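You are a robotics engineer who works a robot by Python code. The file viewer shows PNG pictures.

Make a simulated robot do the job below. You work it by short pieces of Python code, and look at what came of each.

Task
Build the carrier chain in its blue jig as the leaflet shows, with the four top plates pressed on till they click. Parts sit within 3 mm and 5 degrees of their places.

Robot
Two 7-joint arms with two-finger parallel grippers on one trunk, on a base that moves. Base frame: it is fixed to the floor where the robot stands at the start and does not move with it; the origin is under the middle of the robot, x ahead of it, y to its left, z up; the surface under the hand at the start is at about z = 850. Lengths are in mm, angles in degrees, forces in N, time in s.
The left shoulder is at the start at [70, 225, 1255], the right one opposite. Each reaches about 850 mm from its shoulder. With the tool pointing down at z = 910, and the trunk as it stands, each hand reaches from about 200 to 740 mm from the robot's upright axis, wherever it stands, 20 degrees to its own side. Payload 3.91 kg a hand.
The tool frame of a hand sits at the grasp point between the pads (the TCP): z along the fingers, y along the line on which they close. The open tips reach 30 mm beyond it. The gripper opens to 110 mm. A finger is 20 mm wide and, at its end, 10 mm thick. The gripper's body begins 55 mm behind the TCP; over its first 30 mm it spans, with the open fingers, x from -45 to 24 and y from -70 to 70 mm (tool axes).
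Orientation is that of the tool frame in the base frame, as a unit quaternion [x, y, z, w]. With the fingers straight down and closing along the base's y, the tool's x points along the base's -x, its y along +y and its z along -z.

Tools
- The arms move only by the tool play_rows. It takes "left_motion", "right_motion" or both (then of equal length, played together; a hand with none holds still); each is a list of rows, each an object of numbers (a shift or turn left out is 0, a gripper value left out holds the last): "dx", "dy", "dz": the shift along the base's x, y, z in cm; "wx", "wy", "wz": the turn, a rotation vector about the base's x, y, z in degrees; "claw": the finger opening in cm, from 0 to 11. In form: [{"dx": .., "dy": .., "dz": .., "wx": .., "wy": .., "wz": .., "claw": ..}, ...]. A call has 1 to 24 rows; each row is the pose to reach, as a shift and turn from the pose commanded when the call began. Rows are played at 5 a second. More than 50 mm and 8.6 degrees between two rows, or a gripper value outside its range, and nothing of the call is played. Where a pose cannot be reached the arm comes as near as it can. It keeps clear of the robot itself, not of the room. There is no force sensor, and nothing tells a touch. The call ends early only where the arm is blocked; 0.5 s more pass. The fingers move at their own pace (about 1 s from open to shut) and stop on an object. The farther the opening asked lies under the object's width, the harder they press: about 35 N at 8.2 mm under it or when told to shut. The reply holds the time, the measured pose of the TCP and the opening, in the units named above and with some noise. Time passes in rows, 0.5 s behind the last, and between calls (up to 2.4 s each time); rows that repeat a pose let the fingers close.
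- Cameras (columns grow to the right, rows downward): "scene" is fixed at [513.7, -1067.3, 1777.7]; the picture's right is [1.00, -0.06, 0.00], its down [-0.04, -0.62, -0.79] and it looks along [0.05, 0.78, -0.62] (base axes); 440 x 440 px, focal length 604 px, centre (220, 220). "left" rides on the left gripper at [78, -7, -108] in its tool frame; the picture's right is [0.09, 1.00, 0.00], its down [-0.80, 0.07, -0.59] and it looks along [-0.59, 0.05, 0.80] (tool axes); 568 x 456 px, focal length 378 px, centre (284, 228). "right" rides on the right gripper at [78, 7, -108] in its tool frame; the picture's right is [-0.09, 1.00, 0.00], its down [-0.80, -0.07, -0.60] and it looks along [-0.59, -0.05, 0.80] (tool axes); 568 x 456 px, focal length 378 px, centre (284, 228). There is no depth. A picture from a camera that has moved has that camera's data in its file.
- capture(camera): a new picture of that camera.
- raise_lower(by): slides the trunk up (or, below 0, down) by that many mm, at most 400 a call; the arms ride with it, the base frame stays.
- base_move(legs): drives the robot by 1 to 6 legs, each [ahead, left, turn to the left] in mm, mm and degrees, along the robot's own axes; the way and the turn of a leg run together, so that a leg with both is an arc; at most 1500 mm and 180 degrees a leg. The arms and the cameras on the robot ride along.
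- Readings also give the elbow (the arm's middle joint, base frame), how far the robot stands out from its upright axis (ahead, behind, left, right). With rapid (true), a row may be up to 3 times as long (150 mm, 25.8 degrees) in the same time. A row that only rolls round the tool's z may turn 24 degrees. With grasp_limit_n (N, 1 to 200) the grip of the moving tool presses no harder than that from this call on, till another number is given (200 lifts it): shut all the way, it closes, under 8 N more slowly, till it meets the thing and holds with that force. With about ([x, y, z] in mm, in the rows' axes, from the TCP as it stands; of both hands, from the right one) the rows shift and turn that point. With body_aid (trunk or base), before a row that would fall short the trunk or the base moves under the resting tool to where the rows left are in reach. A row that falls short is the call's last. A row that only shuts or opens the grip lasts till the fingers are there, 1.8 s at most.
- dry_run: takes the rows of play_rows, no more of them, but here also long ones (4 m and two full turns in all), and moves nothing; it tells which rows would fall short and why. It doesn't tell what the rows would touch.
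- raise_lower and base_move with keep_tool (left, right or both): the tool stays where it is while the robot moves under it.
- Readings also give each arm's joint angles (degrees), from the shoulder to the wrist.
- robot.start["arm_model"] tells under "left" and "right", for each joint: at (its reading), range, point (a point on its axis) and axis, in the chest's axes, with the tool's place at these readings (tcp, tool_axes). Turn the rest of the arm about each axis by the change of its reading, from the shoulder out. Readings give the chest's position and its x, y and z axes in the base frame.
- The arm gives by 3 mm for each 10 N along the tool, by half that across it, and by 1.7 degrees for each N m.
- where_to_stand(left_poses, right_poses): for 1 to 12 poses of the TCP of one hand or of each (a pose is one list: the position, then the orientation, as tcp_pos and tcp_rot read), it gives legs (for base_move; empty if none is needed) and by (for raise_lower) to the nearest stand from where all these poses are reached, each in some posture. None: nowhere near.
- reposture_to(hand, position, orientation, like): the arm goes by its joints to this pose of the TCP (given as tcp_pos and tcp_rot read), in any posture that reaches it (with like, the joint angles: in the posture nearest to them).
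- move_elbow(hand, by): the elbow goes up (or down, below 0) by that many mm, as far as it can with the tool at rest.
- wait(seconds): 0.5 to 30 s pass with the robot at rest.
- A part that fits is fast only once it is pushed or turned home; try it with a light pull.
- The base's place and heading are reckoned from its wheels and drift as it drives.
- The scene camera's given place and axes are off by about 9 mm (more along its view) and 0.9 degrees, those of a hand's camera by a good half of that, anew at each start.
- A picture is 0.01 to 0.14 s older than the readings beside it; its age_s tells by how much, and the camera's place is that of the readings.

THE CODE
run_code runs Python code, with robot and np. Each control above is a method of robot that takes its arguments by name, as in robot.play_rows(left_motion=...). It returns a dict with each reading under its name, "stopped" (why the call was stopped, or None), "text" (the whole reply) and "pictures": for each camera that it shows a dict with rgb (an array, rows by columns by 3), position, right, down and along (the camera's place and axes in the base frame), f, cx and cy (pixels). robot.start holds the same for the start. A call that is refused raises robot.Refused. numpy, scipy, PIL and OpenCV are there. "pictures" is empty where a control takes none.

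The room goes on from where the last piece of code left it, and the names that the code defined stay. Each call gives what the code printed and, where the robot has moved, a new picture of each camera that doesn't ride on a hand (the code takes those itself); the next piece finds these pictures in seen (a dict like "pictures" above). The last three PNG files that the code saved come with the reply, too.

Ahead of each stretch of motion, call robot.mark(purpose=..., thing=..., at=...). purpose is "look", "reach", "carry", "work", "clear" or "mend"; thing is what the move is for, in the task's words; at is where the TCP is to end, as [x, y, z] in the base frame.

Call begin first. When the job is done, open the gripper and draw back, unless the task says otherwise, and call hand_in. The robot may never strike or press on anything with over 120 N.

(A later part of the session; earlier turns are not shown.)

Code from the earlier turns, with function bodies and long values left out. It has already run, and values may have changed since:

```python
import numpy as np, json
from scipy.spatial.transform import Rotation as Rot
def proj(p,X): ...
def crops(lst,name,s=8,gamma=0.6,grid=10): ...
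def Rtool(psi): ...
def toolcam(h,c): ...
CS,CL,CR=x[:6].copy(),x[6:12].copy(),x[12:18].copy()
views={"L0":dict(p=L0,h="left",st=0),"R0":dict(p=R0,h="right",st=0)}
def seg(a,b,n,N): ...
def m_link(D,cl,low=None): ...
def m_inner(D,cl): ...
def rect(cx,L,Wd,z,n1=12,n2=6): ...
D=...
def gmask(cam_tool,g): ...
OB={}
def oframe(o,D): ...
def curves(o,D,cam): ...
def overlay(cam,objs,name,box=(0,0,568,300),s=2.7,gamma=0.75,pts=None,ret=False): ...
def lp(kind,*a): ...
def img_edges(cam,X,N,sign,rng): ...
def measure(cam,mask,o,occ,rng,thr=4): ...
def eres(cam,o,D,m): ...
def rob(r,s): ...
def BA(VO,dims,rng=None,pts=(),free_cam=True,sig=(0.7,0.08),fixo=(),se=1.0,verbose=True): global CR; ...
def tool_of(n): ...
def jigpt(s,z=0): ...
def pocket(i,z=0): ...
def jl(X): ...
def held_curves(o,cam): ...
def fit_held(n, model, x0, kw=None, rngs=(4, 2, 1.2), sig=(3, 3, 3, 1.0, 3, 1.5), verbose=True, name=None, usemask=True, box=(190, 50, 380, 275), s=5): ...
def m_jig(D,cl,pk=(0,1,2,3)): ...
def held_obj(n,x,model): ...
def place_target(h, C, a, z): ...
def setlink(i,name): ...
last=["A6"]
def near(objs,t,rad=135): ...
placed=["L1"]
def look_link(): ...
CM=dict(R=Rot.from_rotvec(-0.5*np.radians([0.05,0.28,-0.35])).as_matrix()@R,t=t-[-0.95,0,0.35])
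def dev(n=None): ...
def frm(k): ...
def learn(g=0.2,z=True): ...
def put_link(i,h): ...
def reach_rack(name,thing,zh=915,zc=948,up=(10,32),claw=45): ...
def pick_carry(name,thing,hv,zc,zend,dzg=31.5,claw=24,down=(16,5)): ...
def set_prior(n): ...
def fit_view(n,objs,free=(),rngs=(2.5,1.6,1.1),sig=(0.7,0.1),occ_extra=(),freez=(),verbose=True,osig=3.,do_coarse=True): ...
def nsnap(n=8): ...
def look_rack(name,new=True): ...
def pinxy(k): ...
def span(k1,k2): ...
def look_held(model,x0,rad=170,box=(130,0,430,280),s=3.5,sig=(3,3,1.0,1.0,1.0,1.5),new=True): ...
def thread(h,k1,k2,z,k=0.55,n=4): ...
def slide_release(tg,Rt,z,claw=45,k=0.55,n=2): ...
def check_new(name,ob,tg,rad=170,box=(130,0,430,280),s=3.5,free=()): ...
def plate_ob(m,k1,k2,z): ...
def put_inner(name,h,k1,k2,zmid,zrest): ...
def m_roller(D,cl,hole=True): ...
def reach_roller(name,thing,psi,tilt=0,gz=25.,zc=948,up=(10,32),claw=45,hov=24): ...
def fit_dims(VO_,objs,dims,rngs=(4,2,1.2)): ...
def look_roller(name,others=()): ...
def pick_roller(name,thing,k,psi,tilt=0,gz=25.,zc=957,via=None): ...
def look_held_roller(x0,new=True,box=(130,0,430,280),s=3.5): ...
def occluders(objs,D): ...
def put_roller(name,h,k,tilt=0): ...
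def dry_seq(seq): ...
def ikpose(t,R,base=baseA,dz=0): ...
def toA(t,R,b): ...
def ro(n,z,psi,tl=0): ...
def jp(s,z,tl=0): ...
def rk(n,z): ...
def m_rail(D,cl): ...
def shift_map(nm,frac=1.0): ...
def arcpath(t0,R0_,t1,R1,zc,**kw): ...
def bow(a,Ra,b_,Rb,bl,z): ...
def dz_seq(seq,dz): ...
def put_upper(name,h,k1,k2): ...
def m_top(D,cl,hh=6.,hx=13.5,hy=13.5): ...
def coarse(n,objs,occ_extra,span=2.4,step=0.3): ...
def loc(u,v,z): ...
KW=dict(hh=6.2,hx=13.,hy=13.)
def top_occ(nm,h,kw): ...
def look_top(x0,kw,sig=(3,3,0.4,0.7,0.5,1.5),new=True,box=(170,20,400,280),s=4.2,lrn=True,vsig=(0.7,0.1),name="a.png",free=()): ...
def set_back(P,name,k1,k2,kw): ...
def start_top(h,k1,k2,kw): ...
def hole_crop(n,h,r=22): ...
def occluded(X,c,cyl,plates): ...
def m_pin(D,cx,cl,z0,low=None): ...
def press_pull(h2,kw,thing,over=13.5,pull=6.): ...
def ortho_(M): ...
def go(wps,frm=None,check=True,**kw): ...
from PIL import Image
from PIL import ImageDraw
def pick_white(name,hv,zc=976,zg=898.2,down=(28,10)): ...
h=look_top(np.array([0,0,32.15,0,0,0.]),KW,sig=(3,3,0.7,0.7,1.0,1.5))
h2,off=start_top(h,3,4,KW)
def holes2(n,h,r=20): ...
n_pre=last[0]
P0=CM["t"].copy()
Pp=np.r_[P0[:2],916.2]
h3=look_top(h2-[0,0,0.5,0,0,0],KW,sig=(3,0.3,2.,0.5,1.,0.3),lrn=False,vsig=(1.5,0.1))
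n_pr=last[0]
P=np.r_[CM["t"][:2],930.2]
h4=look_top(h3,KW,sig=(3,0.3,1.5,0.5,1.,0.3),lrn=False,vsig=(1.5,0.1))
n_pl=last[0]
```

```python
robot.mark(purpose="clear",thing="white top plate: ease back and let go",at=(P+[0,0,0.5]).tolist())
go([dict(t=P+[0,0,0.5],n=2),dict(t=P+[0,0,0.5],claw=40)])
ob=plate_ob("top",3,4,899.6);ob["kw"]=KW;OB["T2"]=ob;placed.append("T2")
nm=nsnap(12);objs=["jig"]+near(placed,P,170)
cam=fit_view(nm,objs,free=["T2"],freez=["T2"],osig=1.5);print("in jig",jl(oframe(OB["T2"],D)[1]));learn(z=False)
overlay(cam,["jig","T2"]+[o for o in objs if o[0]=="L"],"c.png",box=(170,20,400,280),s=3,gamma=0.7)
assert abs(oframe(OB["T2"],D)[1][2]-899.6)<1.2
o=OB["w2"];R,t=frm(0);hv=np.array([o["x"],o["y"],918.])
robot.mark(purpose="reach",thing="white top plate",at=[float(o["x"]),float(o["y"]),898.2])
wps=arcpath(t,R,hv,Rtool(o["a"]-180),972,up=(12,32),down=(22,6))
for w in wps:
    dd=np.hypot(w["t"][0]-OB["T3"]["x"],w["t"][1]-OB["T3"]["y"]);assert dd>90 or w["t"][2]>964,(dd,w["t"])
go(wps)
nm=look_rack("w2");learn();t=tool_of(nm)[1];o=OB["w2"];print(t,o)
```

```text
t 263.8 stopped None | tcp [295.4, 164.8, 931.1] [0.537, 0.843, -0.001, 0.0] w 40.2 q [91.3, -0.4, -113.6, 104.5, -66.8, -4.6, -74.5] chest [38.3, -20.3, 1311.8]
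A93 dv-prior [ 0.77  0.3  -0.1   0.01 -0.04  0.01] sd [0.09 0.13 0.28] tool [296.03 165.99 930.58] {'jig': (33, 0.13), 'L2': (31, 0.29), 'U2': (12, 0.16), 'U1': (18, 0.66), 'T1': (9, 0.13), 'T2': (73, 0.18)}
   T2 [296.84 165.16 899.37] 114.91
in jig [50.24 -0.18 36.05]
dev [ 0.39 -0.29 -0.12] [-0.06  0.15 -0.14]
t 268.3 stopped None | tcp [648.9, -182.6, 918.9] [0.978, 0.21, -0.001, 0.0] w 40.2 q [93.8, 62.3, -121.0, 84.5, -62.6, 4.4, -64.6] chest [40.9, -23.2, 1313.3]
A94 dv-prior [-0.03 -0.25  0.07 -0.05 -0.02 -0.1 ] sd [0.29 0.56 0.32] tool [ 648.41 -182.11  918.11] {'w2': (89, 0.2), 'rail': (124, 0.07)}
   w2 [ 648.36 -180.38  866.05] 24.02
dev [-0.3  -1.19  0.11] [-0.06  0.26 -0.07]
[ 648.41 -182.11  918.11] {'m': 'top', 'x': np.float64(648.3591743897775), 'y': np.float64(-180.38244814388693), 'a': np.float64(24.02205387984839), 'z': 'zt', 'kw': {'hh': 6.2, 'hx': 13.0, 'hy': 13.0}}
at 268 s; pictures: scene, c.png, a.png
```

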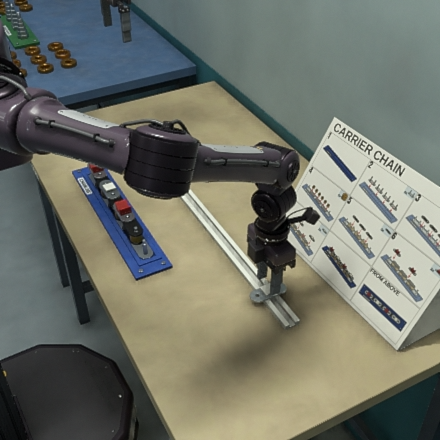

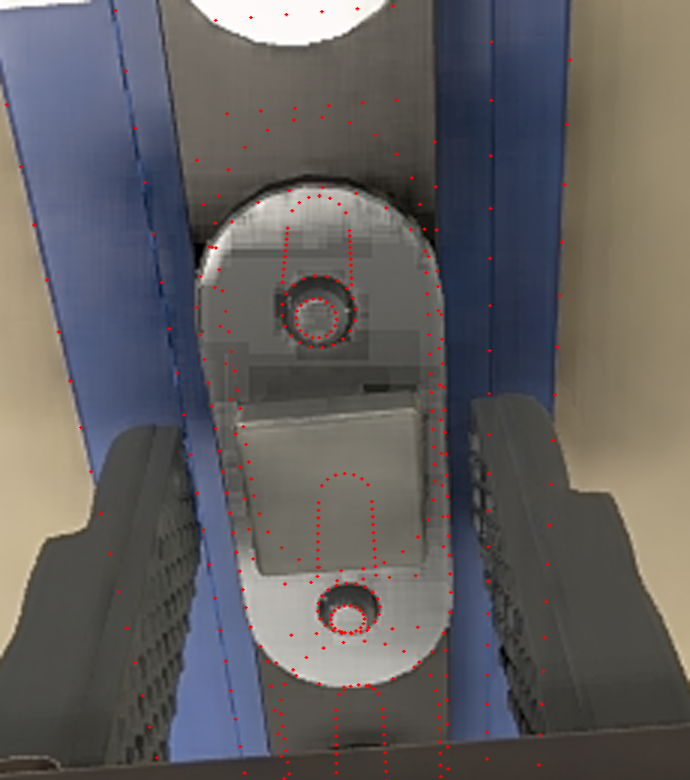

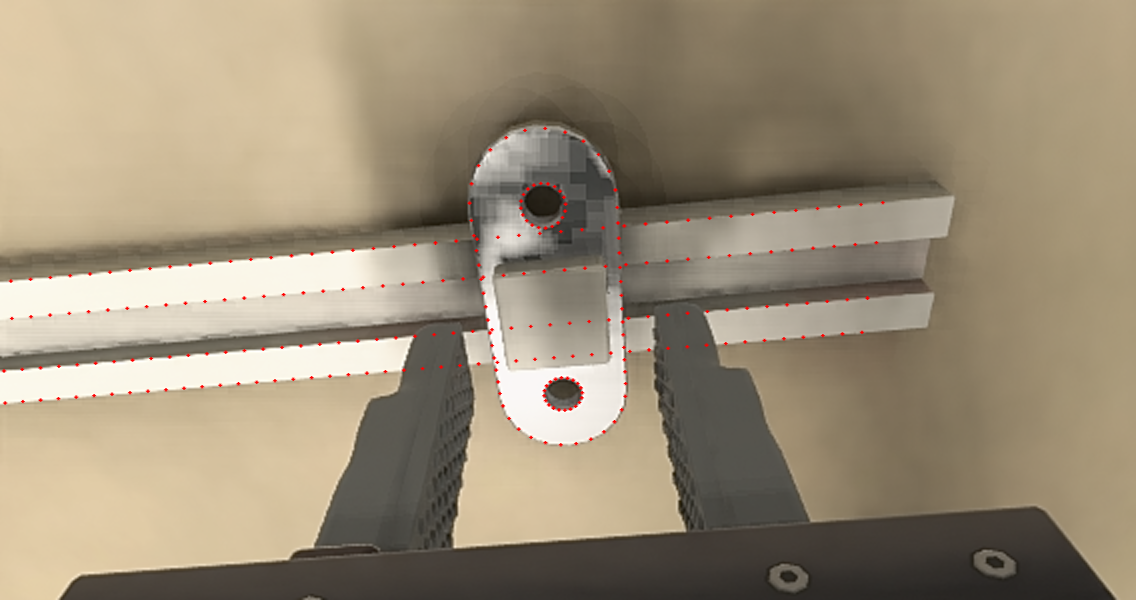

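```python
C,a,L=span(7,8);hvw=np.r_[C[:2],943.2]
pick_white("w2",hvw,zc=962,down=(16,5))
h=look_top(np.array([0,0,31.9,0,0,0.]),KW,sig=(3,3,0.7,0.7,1.0,1.5))
```

```text
t 269.7 stopped None | tcp [647.2, -181.8, 898.0] [0.978, 0.21, 0.0, -0.001] w 25.4 q [90.9, 61.2, -121.2, 83.1, -59.7, 3.9, -64.5] chest [40.8, -23.2, 1313.3]
t 273.6 stopped None | tcp [377.1, -18.6, 942.8] [0.545, 0.838, -0.002, 0.0] w 25.0 q [95.3, 41.2, -120.9, 130.0, -66.0, -13.8, -92.4] chest [39.9, -23.0, 1312.8]
held [ 1.04  0.08 32.26 -0.01  0.1  -0.01] +- [0.21 0.07 0.48 0.64 0.41 0.17] 65 0.11
A95 dv-prior [-0.12  0.99  0.24  0.01  0.02 -0.02] sd [0.12 0.16 0.33] tool [377.81 -17.37 943.48] {'jig': (34, 0.14), 'L4': (12, 0.05), 'U3': (21, 0.2), 'T3': (7, 0.19)}
plate top [377.3  -16.51 911.22] tool-CM [-0.73  0.5   0.28]
dev [-0.73  0.5   0.28] [-0.22  0.28 -0.25]
at 274 s; pictures: scene, a.png
```

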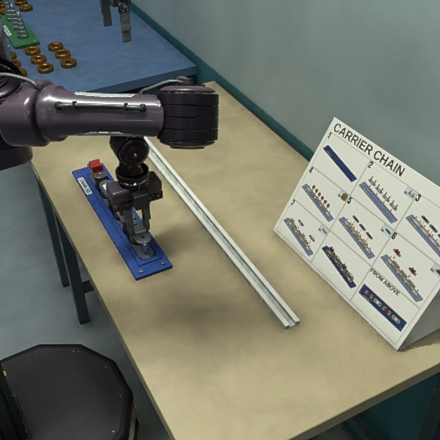

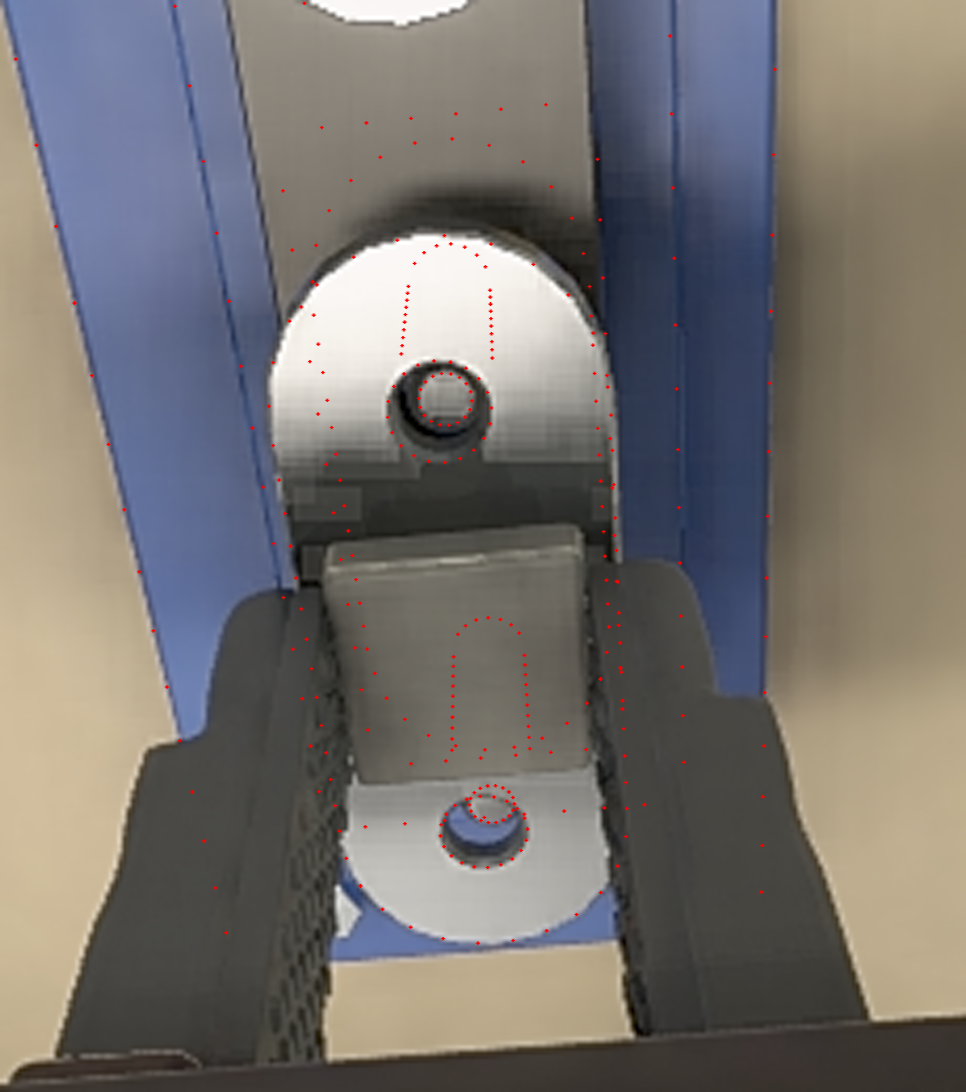

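```python
h2,off=start_top(h,7,8,KW)
crops(holes2(last[0],h2),"b.png",s=9,gamma=0.7)
```

```text
correction [ 1.09 -1.48 -8.23] 0.6546986110836315
t 274.9 stopped None | tcp [377.9, -19.6, 935.7] [0.54, 0.842, 0.001, -0.001] w 25.0 q [94.2, 41.5, -121.8, 129.3, -64.7, -15.7, -94.4] chest [39.9, -22.9, 1312.8]
held [ 0.93  0.06 32.47 -0.02 -0.16 -0.01] +- [0.24 0.07 0.53 0.48 0.44 0.14] 65 0.1
A96 dv-prior [ 0.06  0.34 -0.35  0.01  0.01 -0.05] sd [0.1  0.14 0.3 ] tool [378.71 -19.02 935.03] {'jig': (35, 0.13), 'L4': (36, 0.22), 'U3': (19, 0.29), 'T3': (7, 0.27)}
plate top [378.41 -18.06 902.55] tool-CM [-0.51  0.05 -0.11]
off [-0.19 -0.17 -0.23]
at 275 s; pictures: scene, a.png, b.png
```

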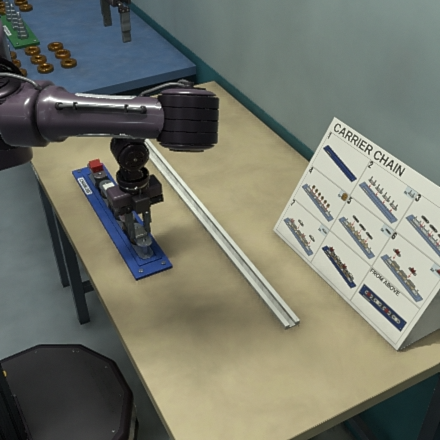

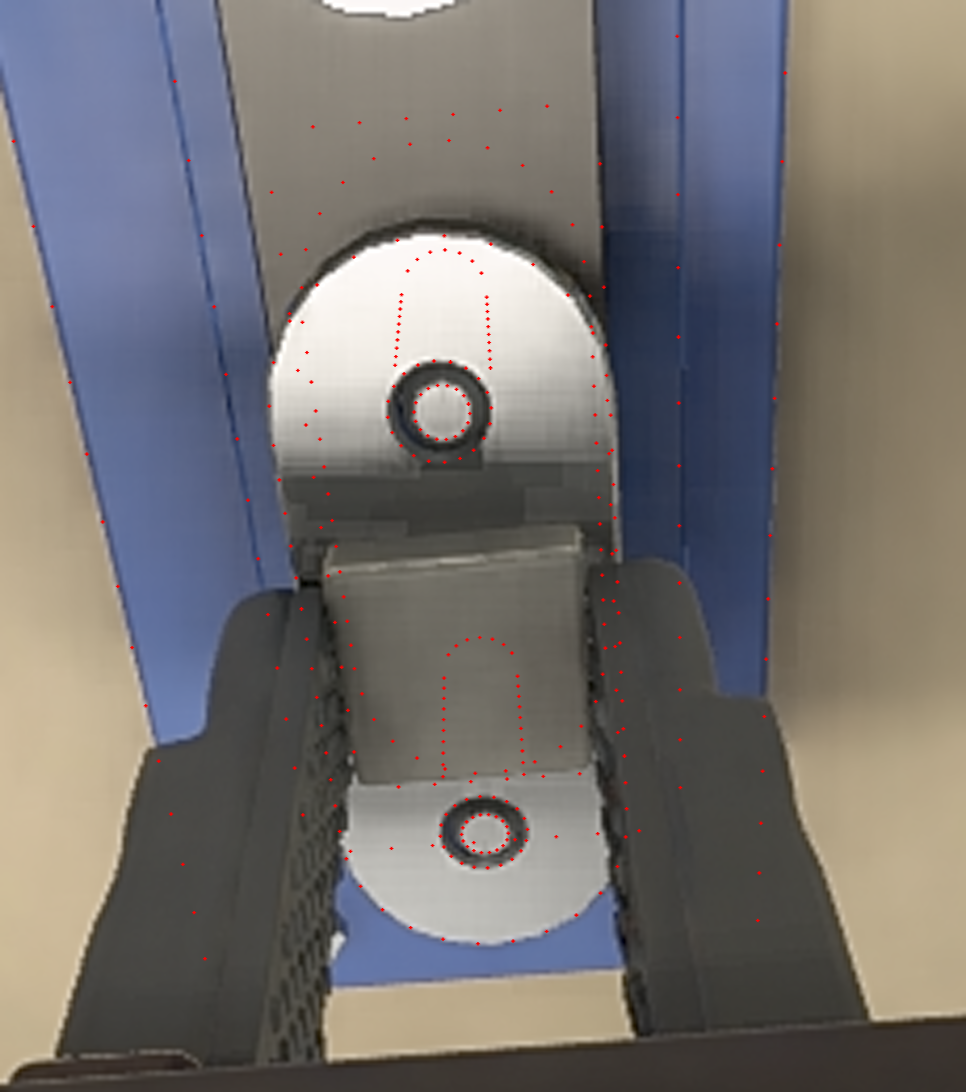

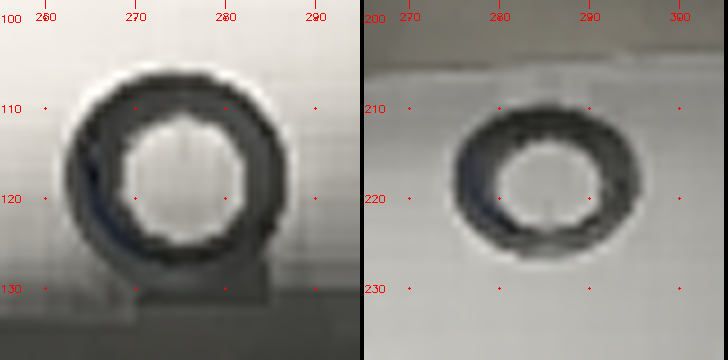

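```python
n_pre=last[0];P0=CM["t"].copy()
robot.mark(purpose="work",thing="press the white top plate till it clicks",at=[float(P0[0]),float(P0[1]),930.3])
Pp=np.r_[P0[:2],916.2]
r=go([dict(t=Pp,n=6),dict(t=Pp)])
h3=look_top(h2-[0,0,1.5,0,0,0],KW,sig=(3,0.3,2.,0.5,1.,0.3),lrn=False,vsig=(1.5,0.1));n_pr=last[0]
print(h3,tool_of(n_pr)[1])
crops(holes2(n_pre,h2)+holes2(n_pr,h3),"b.png",s=9,gamma=0.7)
```

```text
t 276.3 stopped None | tcp [378.2, -20.0, 929.9] [0.539, 0.843, 0.002, 0.0] w 25.2 q [93.3, 41.0, -121.9, 127.9, -64.3, -15.9, -95.4] chest [35.4, -24.9, 1315.1]
held [ 0.75  0.1  30.92  0.   -0.13  0.05] +- [0.26 0.07 0.6  0.47 0.5  0.14] 64 0.11
A97 dv-prior [ 1.09  1.19  1.02 -0.    0.   -0.05] sd [0.09 0.13 0.27] tool [378.75 -18.32 930.86] {'jig': (34, 0.19), 'L4': (36, 0.11), 'U3': (20, 0.32), 'T3': (7, 0.11)}
plate top [378.54 -17.63 899.94] tool-CM [-0.48  0.75 14.66]
[ 0.75  0.1  30.92  0.   -0.13  0.05] [378.75 -18.32 930.86]
at 276 s; pictures: scene, a.png, b.png
```

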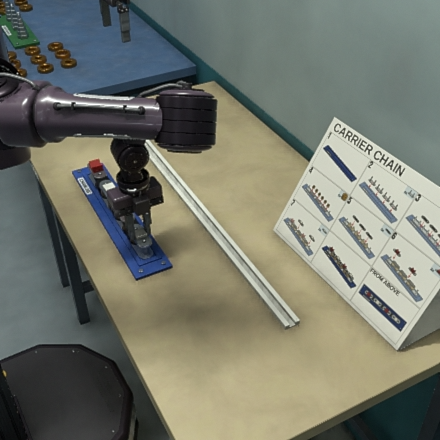

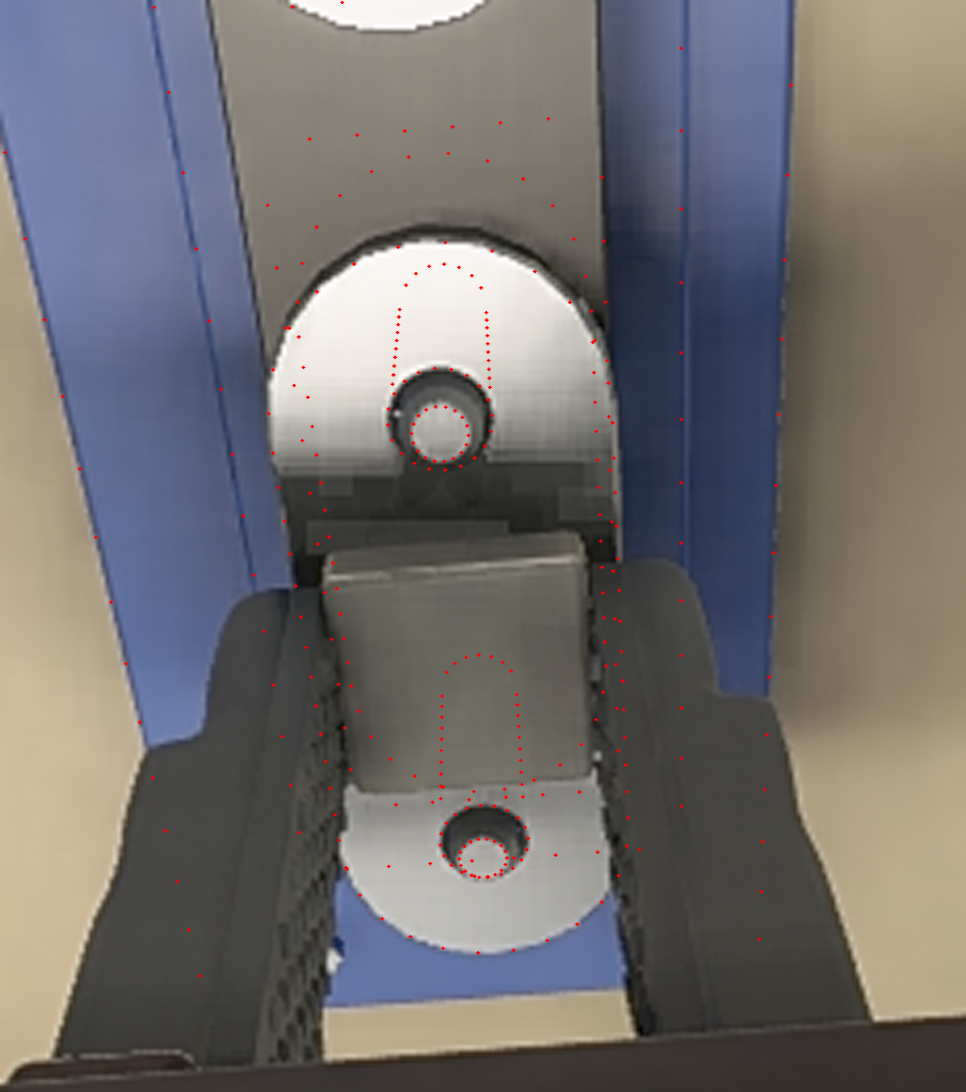

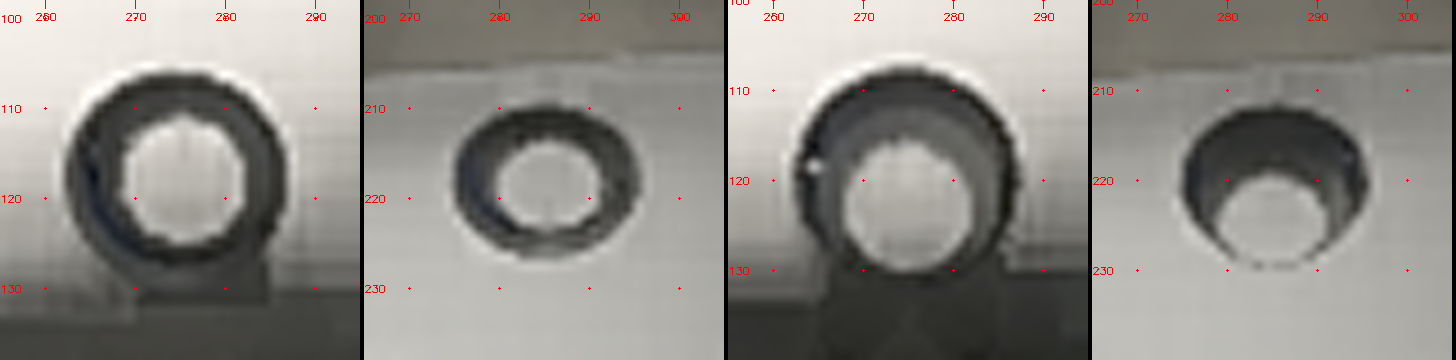

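```python
P=np.r_[CM["t"][:2],930.7]
robot.mark(purpose="work",thing="try the white top plate with a light pull",at=(P+[0,0,3.5]).tolist())
r=go([dict(t=P,n=2),dict(t=P+[0,0,3.5],n=3)])
h4=look_top(h3,KW,sig=(3,0.3,1.5,0.5,1.,0.3),lrn=False,vsig=(1.5,0.1));n_pl=last[0]
print(h4,tool_of(n_pl)[1],views[n_pl]["rd"]["right_tcp_pos"],CM["t"])
crops(holes2(n_pr,h3)+holes2(n_pl,h4),"b.png",s=9,gamma=0.7)
```

```text
t 277.7 stopped None | tcp [378.6, -18.7, 932.8] [0.539, 0.842, 0.0, 0.002] w 25.3 q [94.0, 40.8, -122.5, 128.8, -64.1, -16.0, -94.4] chest [40.5, -21.1, 1314.3]
held [ 0.78  0.06 30.87 -0.02 -0.07  0.08] +- [0.25 0.07 0.57 0.47 0.47 0.14] 64 0.1
A98 dv-prior [-0.43  0.76 -1.45  0.03  0.02 -0.03] sd [0.1  0.16 0.31] tool [378.76 -18.3  931.08] {'jig': (32, 0.18), 'L4': (36, 0.21), 'U3': (21, 0.18), 'T3': (7, 0.82)}
plate top [378.53 -17.56 900.21] tool-CM [-0.46  0.78 -3.12]
[ 0.78  0.06 30.87 -0.02 -0.07  0.08] [378.76 -18.3  931.08] [378.6, -18.7, 932.8] [379.22 -19.08 934.2 ]
at 278 s; pictures: scene, a.png, b.png
```

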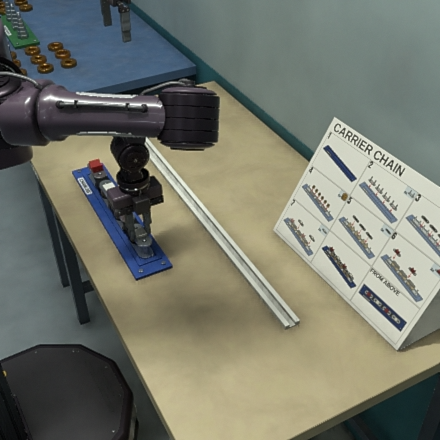

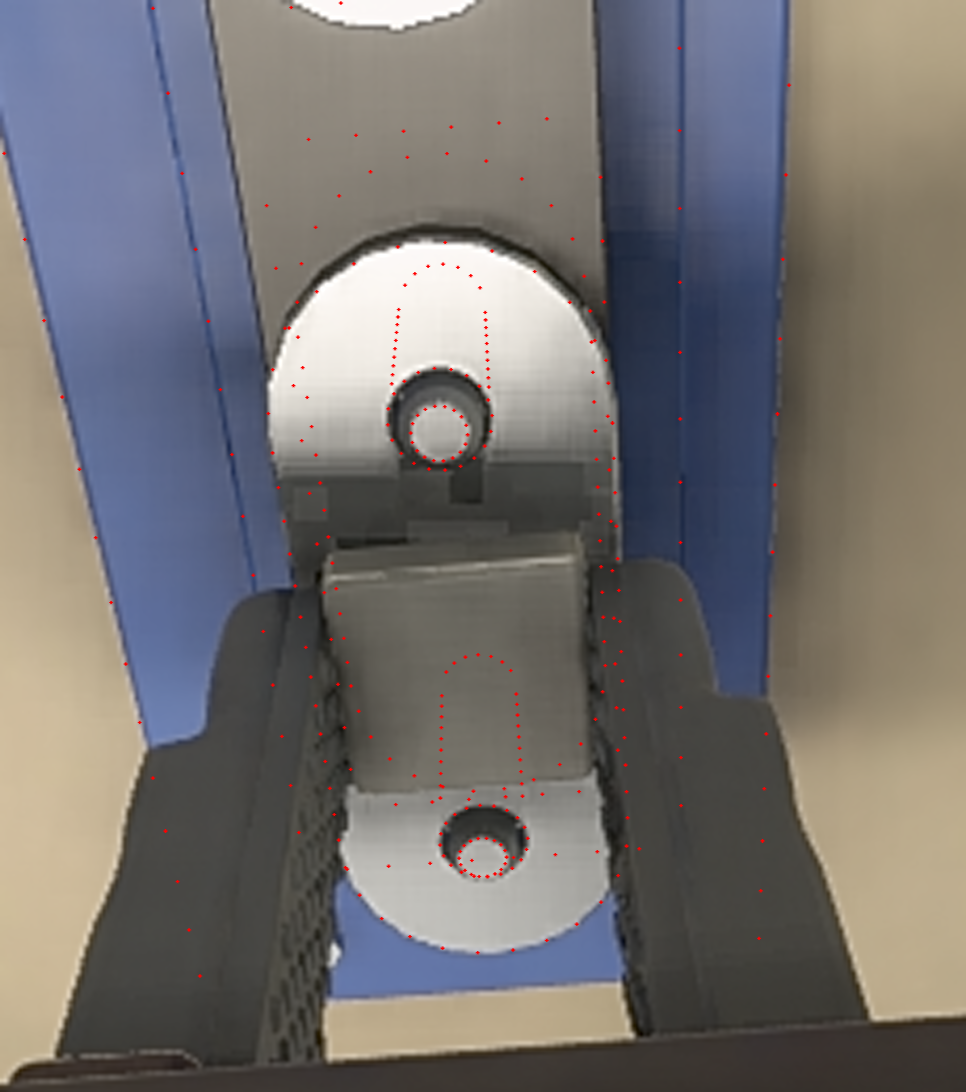

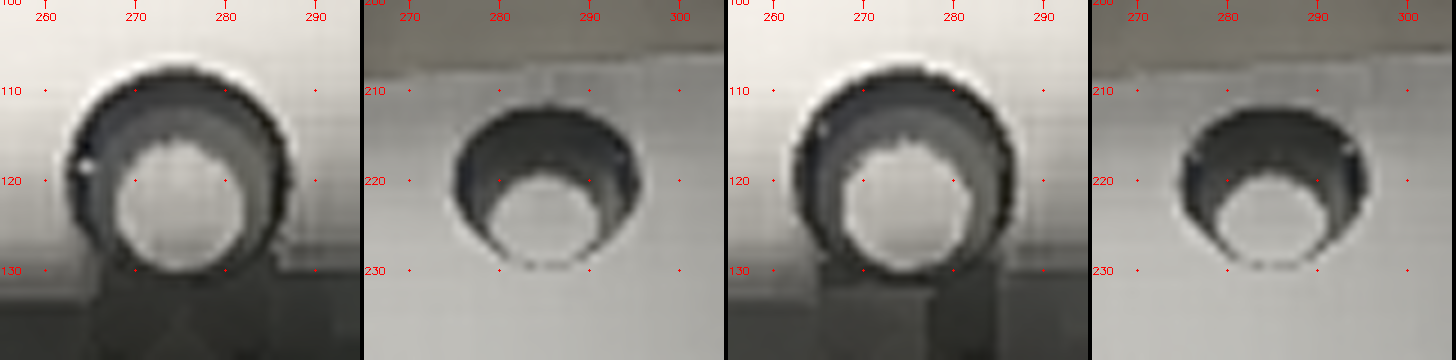

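```python
import cv2
def ring(n,hz,hx):
    c=toolcam("right",CR);uv=proj(c,np.array([25+hx,0,hz]));return uv
sel=[("A69",26,"T1 first"),("A70",21.2,"T1 press"),("A71",21.3,"T1 unload"),("A72",21.3,"T1 pull"),("A73",20.8,"T1 free"),("A77",25.4,"T3 press1"),("A81",21.3,"T3 press2"),("A84",32.3,"T3 rest"),("A85",31.3,"T3 press3"),("A87",31.5,"T3 free"),("A91",30.5,"T2 press"),("A97",30.9,"T4 press")]
ims=[]
for n,hz,lab in sel:
    rgb=np.clip(views[n]["p"]["rgb"],0,255).astype(np.float32);uv=ring(n,hz,0.5)
    s=12;u0,v0=int(uv[0])-16,int(uv[1])-18
    g=rgb[v0:v0+36,u0:u0+32];g=cv2.resize(g,None,fx=s,fy=s,interpolation=cv2.INTER_CUBIC)
    im=Image.fromarray((255*np.clip(g/170.,0,1)**0.7).astype(np.uint8));d=ImageDraw.Draw(im);d.text((2,2),f"{n} {lab}",fill=(255,0,0))
    for k in range(0,36,2): d.line([(0,(k+.5)*s),(8 if (v0+k)%10 else 16,(k+.5)*s)],fill=(255,0,0));d.text((18,(k+.5)*s-5),str(v0+k),fill=(255,255,0)) if k%4==0 and k else None
    ims.append(im)
W=Image.new("RGB",(384*4,432*3))
for k,im in enumerate(ims): W.paste(im,(384*(k%4),432*(k//4)))
W.save("c.png")
```

```text
at 278 s; pictures: c.png
```

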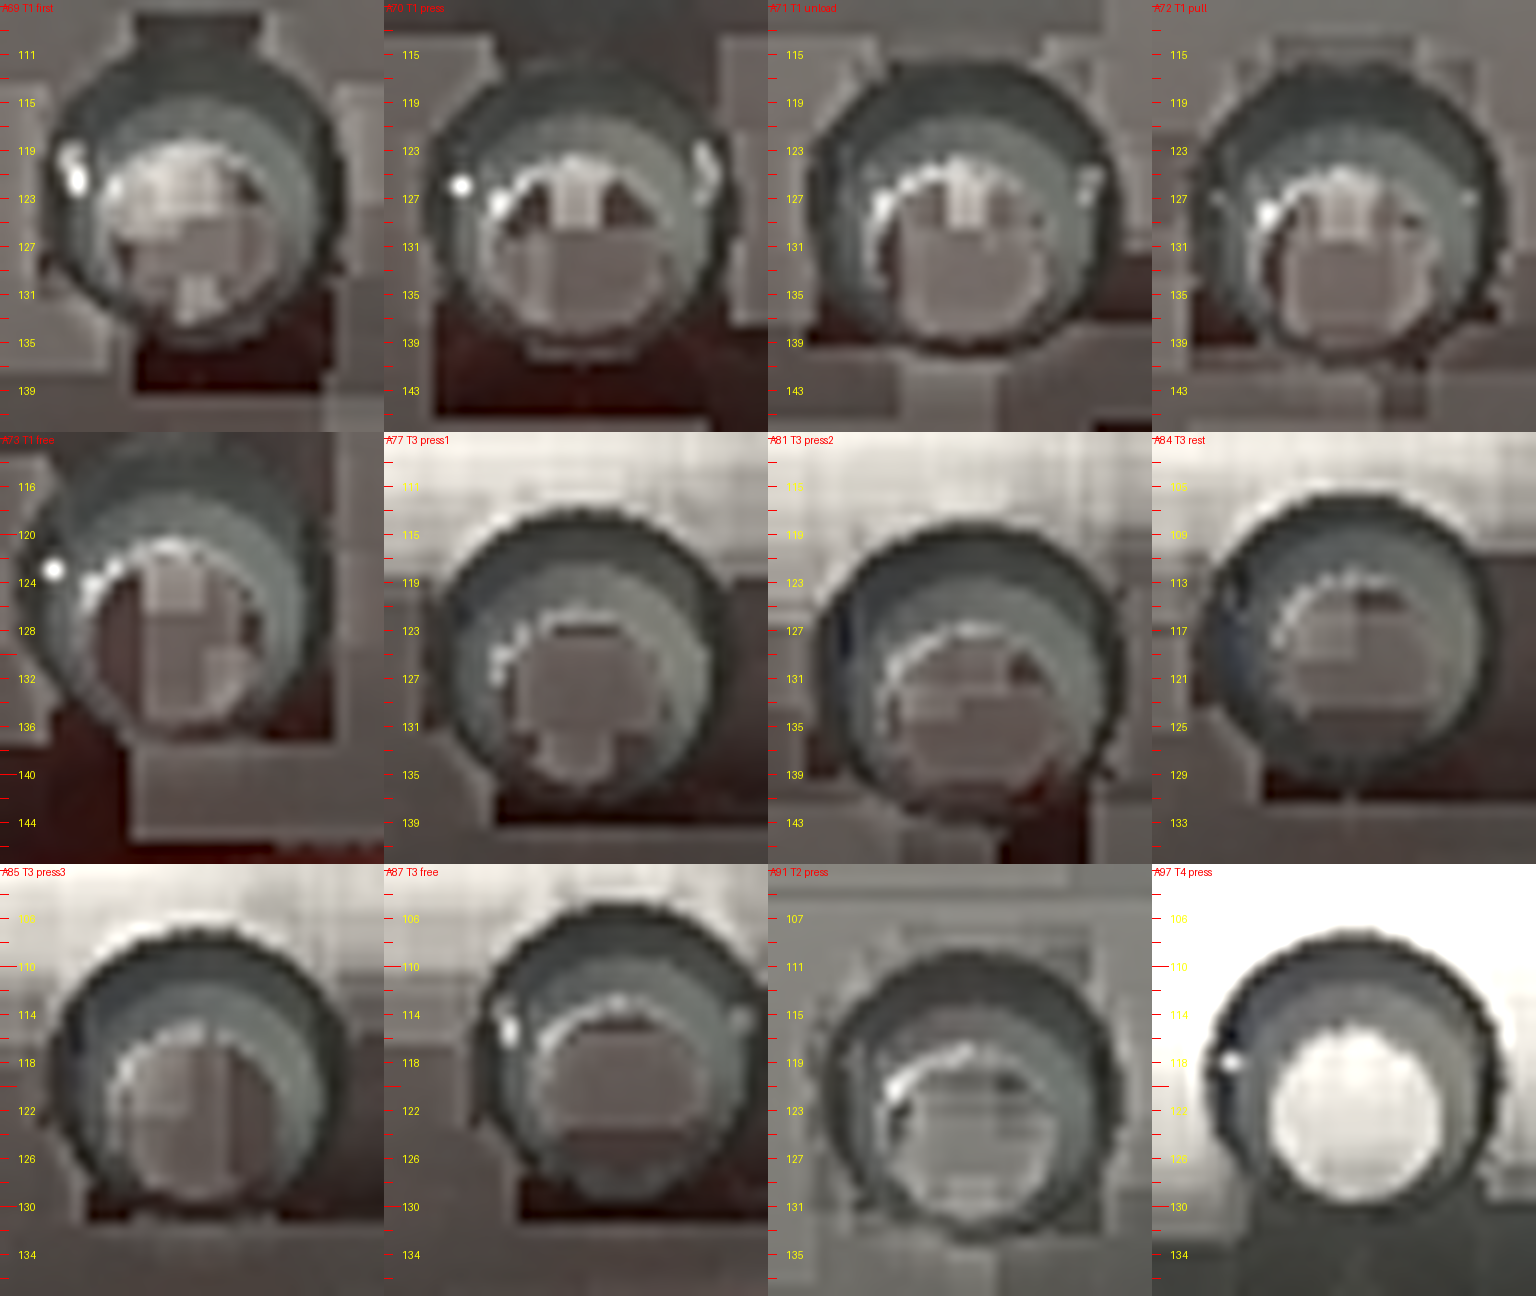

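```python
robot.mark(purpose="clear",thing="white top plate: ease back and let go",at=(P+[0,0,0.2]).tolist())
go([dict(t=P+[0,0,0.2],n=2),dict(t=P+[0,0,0.2],claw=45)])
ob=plate_ob("top",7,8,899.8);ob["kw"]=KW;OB["T4"]=ob;placed.append("T4")
nm=nsnap(12);objs=["jig"]+near(placed,P,170)
cam=fit_view(nm,objs,free=["T4"],freez=["T4"],osig=1.5);print("in jig",jl(oframe(OB["T4"],D)[1]));learn(z=False)
overlay(cam,["jig","T4"]+[o for o in objs if o[0]=="L"],"c.png",box=(170,20,400,280),s=3,gamma=0.7)
crops(holes2(n_pl,h4)+holes2(nm,h4),"b.png",s=9,gamma=0.7)
assert abs(oframe(OB["T4"],D)[1][2]-899.7)<1.2
t=CM["t"].copy();E=np.array([480.,-95.,1050.])
robot.mark(purpose="clear",thing="draw back from the finished chain",at=E.tolist())
d=E-t
go([dict(t=t+[0,0,12]),dict(t=t+[0,0,36]),dict(t=t+d*[0.12,0.12,0.55],claw=90,v=49.5),dict(t=t+d*[0.38,0.38,0.77],v=49.5),dict(t=t+d*[0.68,0.68,0.91],v=49.5),dict(t=t+d*[0.9,0.9,0.98],v=49.5),dict(t=E)])
```

```text
t 278.8 stopped None | tcp [378.9, -20.3, 932.3] [0.539, 0.842, 0.0, 0.002] w 45.1 q [93.9, 41.0, -122.6, 128.7, -64.1, -16.0, -94.7] chest [39.3, -23.1, 1314.4]
A99 dv-prior [-0.7  -0.25  0.45 -0.   -0.02 -0.05] sd [0.1  0.15 0.29] tool [378.32 -20.14 931.66] {'jig': (40, 0.1), 'L4': (36, 0.2), 'U3': (19, 0.45), 'T3': (7, 0.45), 'T4': (72, 0.23)}
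   T4 [378.68 -17.67 899.85] 114.6
in jig [-150.07   -0.27   36.53]
dev [-0.9  -1.06  0.76] [-0.06 -0.04  0.13]
t 281.4 stopped None | tcp [478.9, -95.1, 1048.8] [0.539, 0.842, 0.0, 0.001] w 90.2 q [114.6, 66.7, -118.1, 129.4, -79.8, 3.8, -117.2] chest [38.9, -22.8, 1316.2]
at 281 s; pictures: scene, c.png, b.png
```

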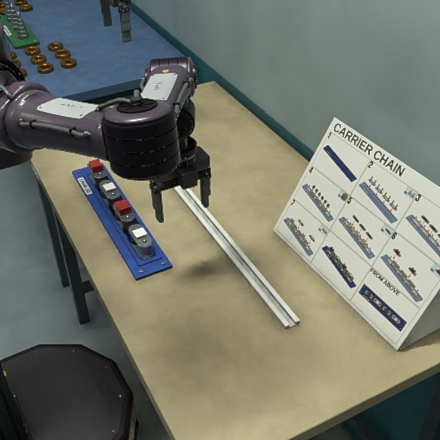

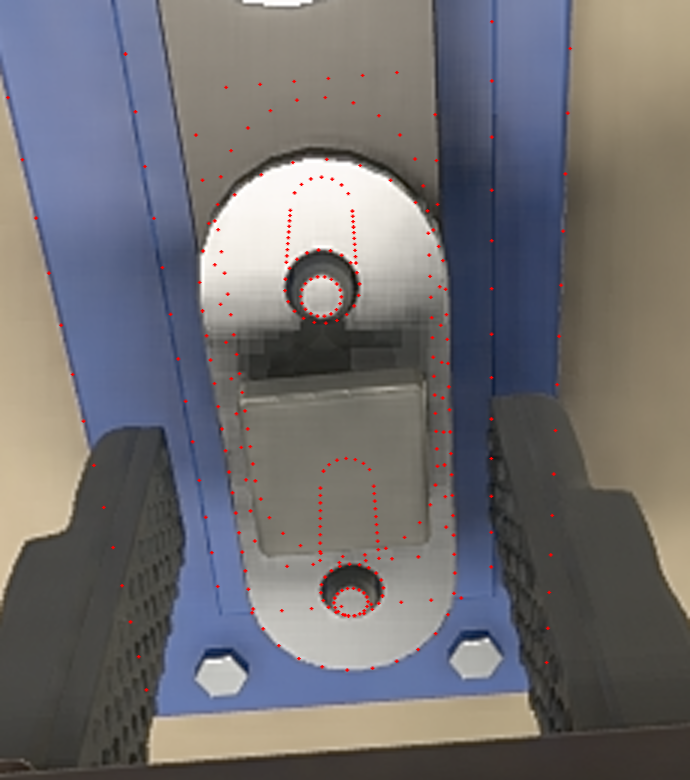

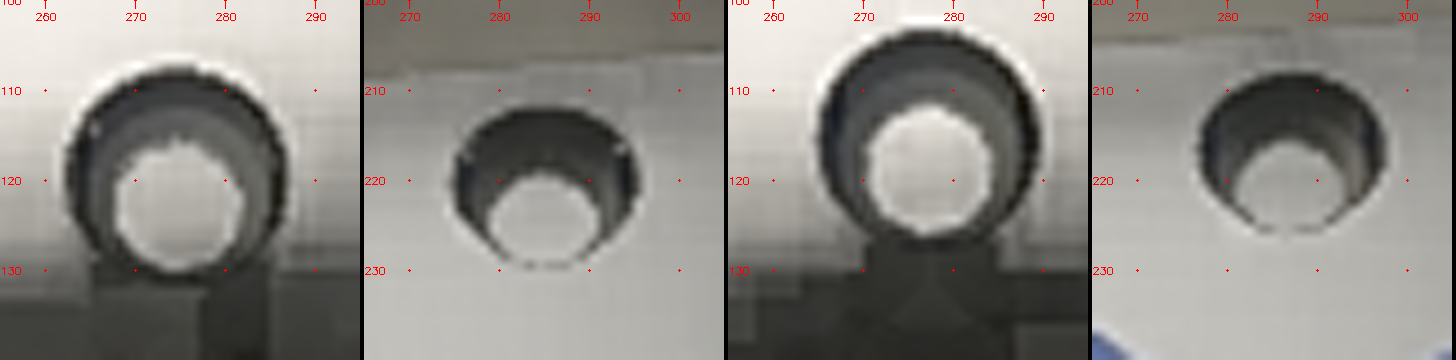

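```python
S=np.mean([robot.capture(camera="scene")["pictures"]["scene"]["rgb"].astype(float) for _ in range(12)],0)
im=Image.fromarray(S.astype(np.uint8))
a=im.crop((60,145,190,290)).resize((780,870),Image.LANCZOS);b=im.crop((270,205,400,350)).resize((780,870),Image.LANCZOS)
W=Image.new("RGB",(1560,870));W.paste(a,(0,0));W.paste(b,(780,0));W.save("final_s.png")
L_=np.mean([robot.capture(camera="left")["pictures"]["left"]["rgb"].astype(float) for _ in range(6)],0)
Image.fromarray(L_.astype(np.uint8)).resize((1136,912),Image.LANCZOS).save("final_l.png")
for k in placed:
    o=OB[k];print(k,np.round(jl(oframe(o,D)[1]),1),round(float(o["a"]-OB["jig"]["a"]),1) if k[0]!="R" else "")
```

```text
L1 [150.2   0.2   0.9] 0.1
L2 [50.8  0.1  0.9] 0.9
L3 [-49.8   0.2   0.9] 0.1
L4 [-150.2   -0.1    0.9] 0.4
I3 [-100.8   -0.1    5.8] 0.0
I2 [-0.4  0.1  5.9] -0.3
I1 [100.5   0.7   5.7] -0.1
R2 [125.6  -0.1  26.1] 
R3 [75.8  0.7 26.2] 
R4 [25.8 -0.3 26.2] 
R5 [-25.    0.   26.2] 
R6 [-75.1   0.3  26.2] 
R7 [-124.8    0.2   26.2] 
U3 [-99.8  -0.   31.5] 0.2
U2 [ 0.8 -0.  31.5] -0.1
U1 [101.1   0.6  31.5] -0.0
T1 [149.7   0.1  36.5] 0.6
T3 [-49.7   0.2  35.9] 0.2
T2 [50.2 -0.2 36.1] 0.8
T4 [-150.1   -0.3   36.5] 0.5
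at 281 s; pictures: final_s.png, final_l.png
```

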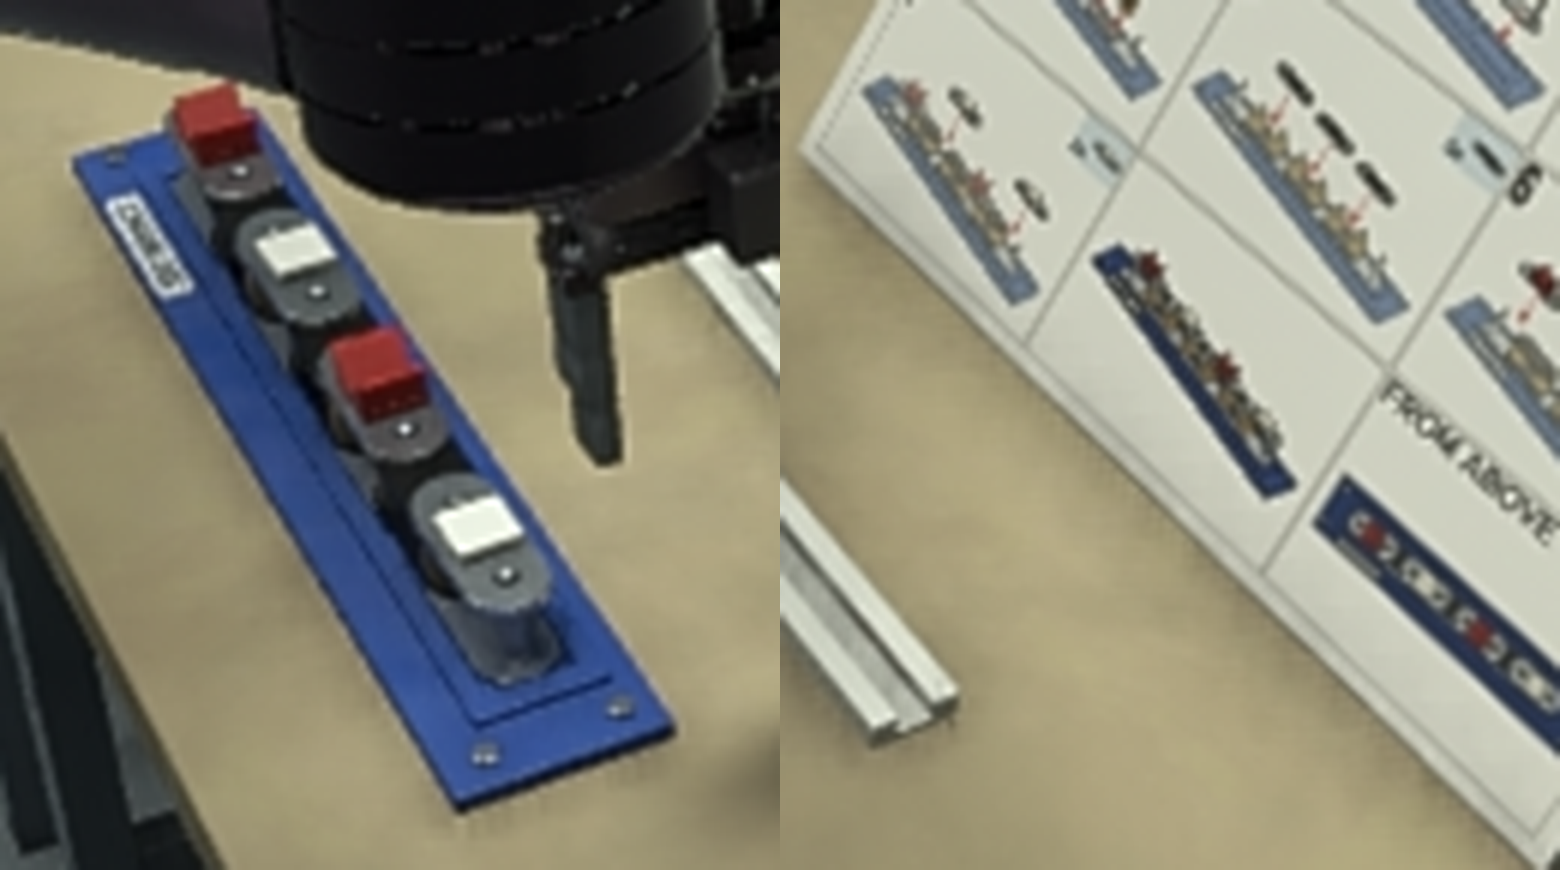

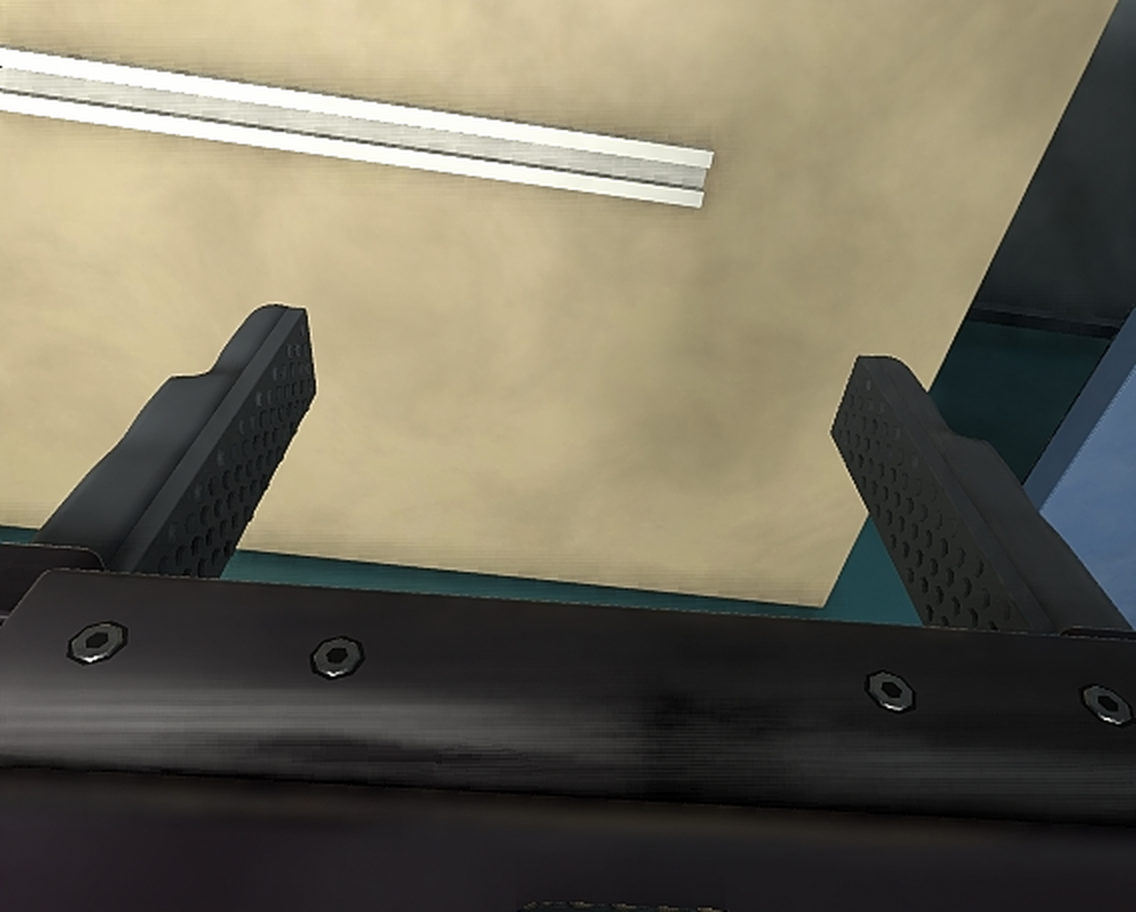

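Request:
hand_in()

```text
Handed in.
```

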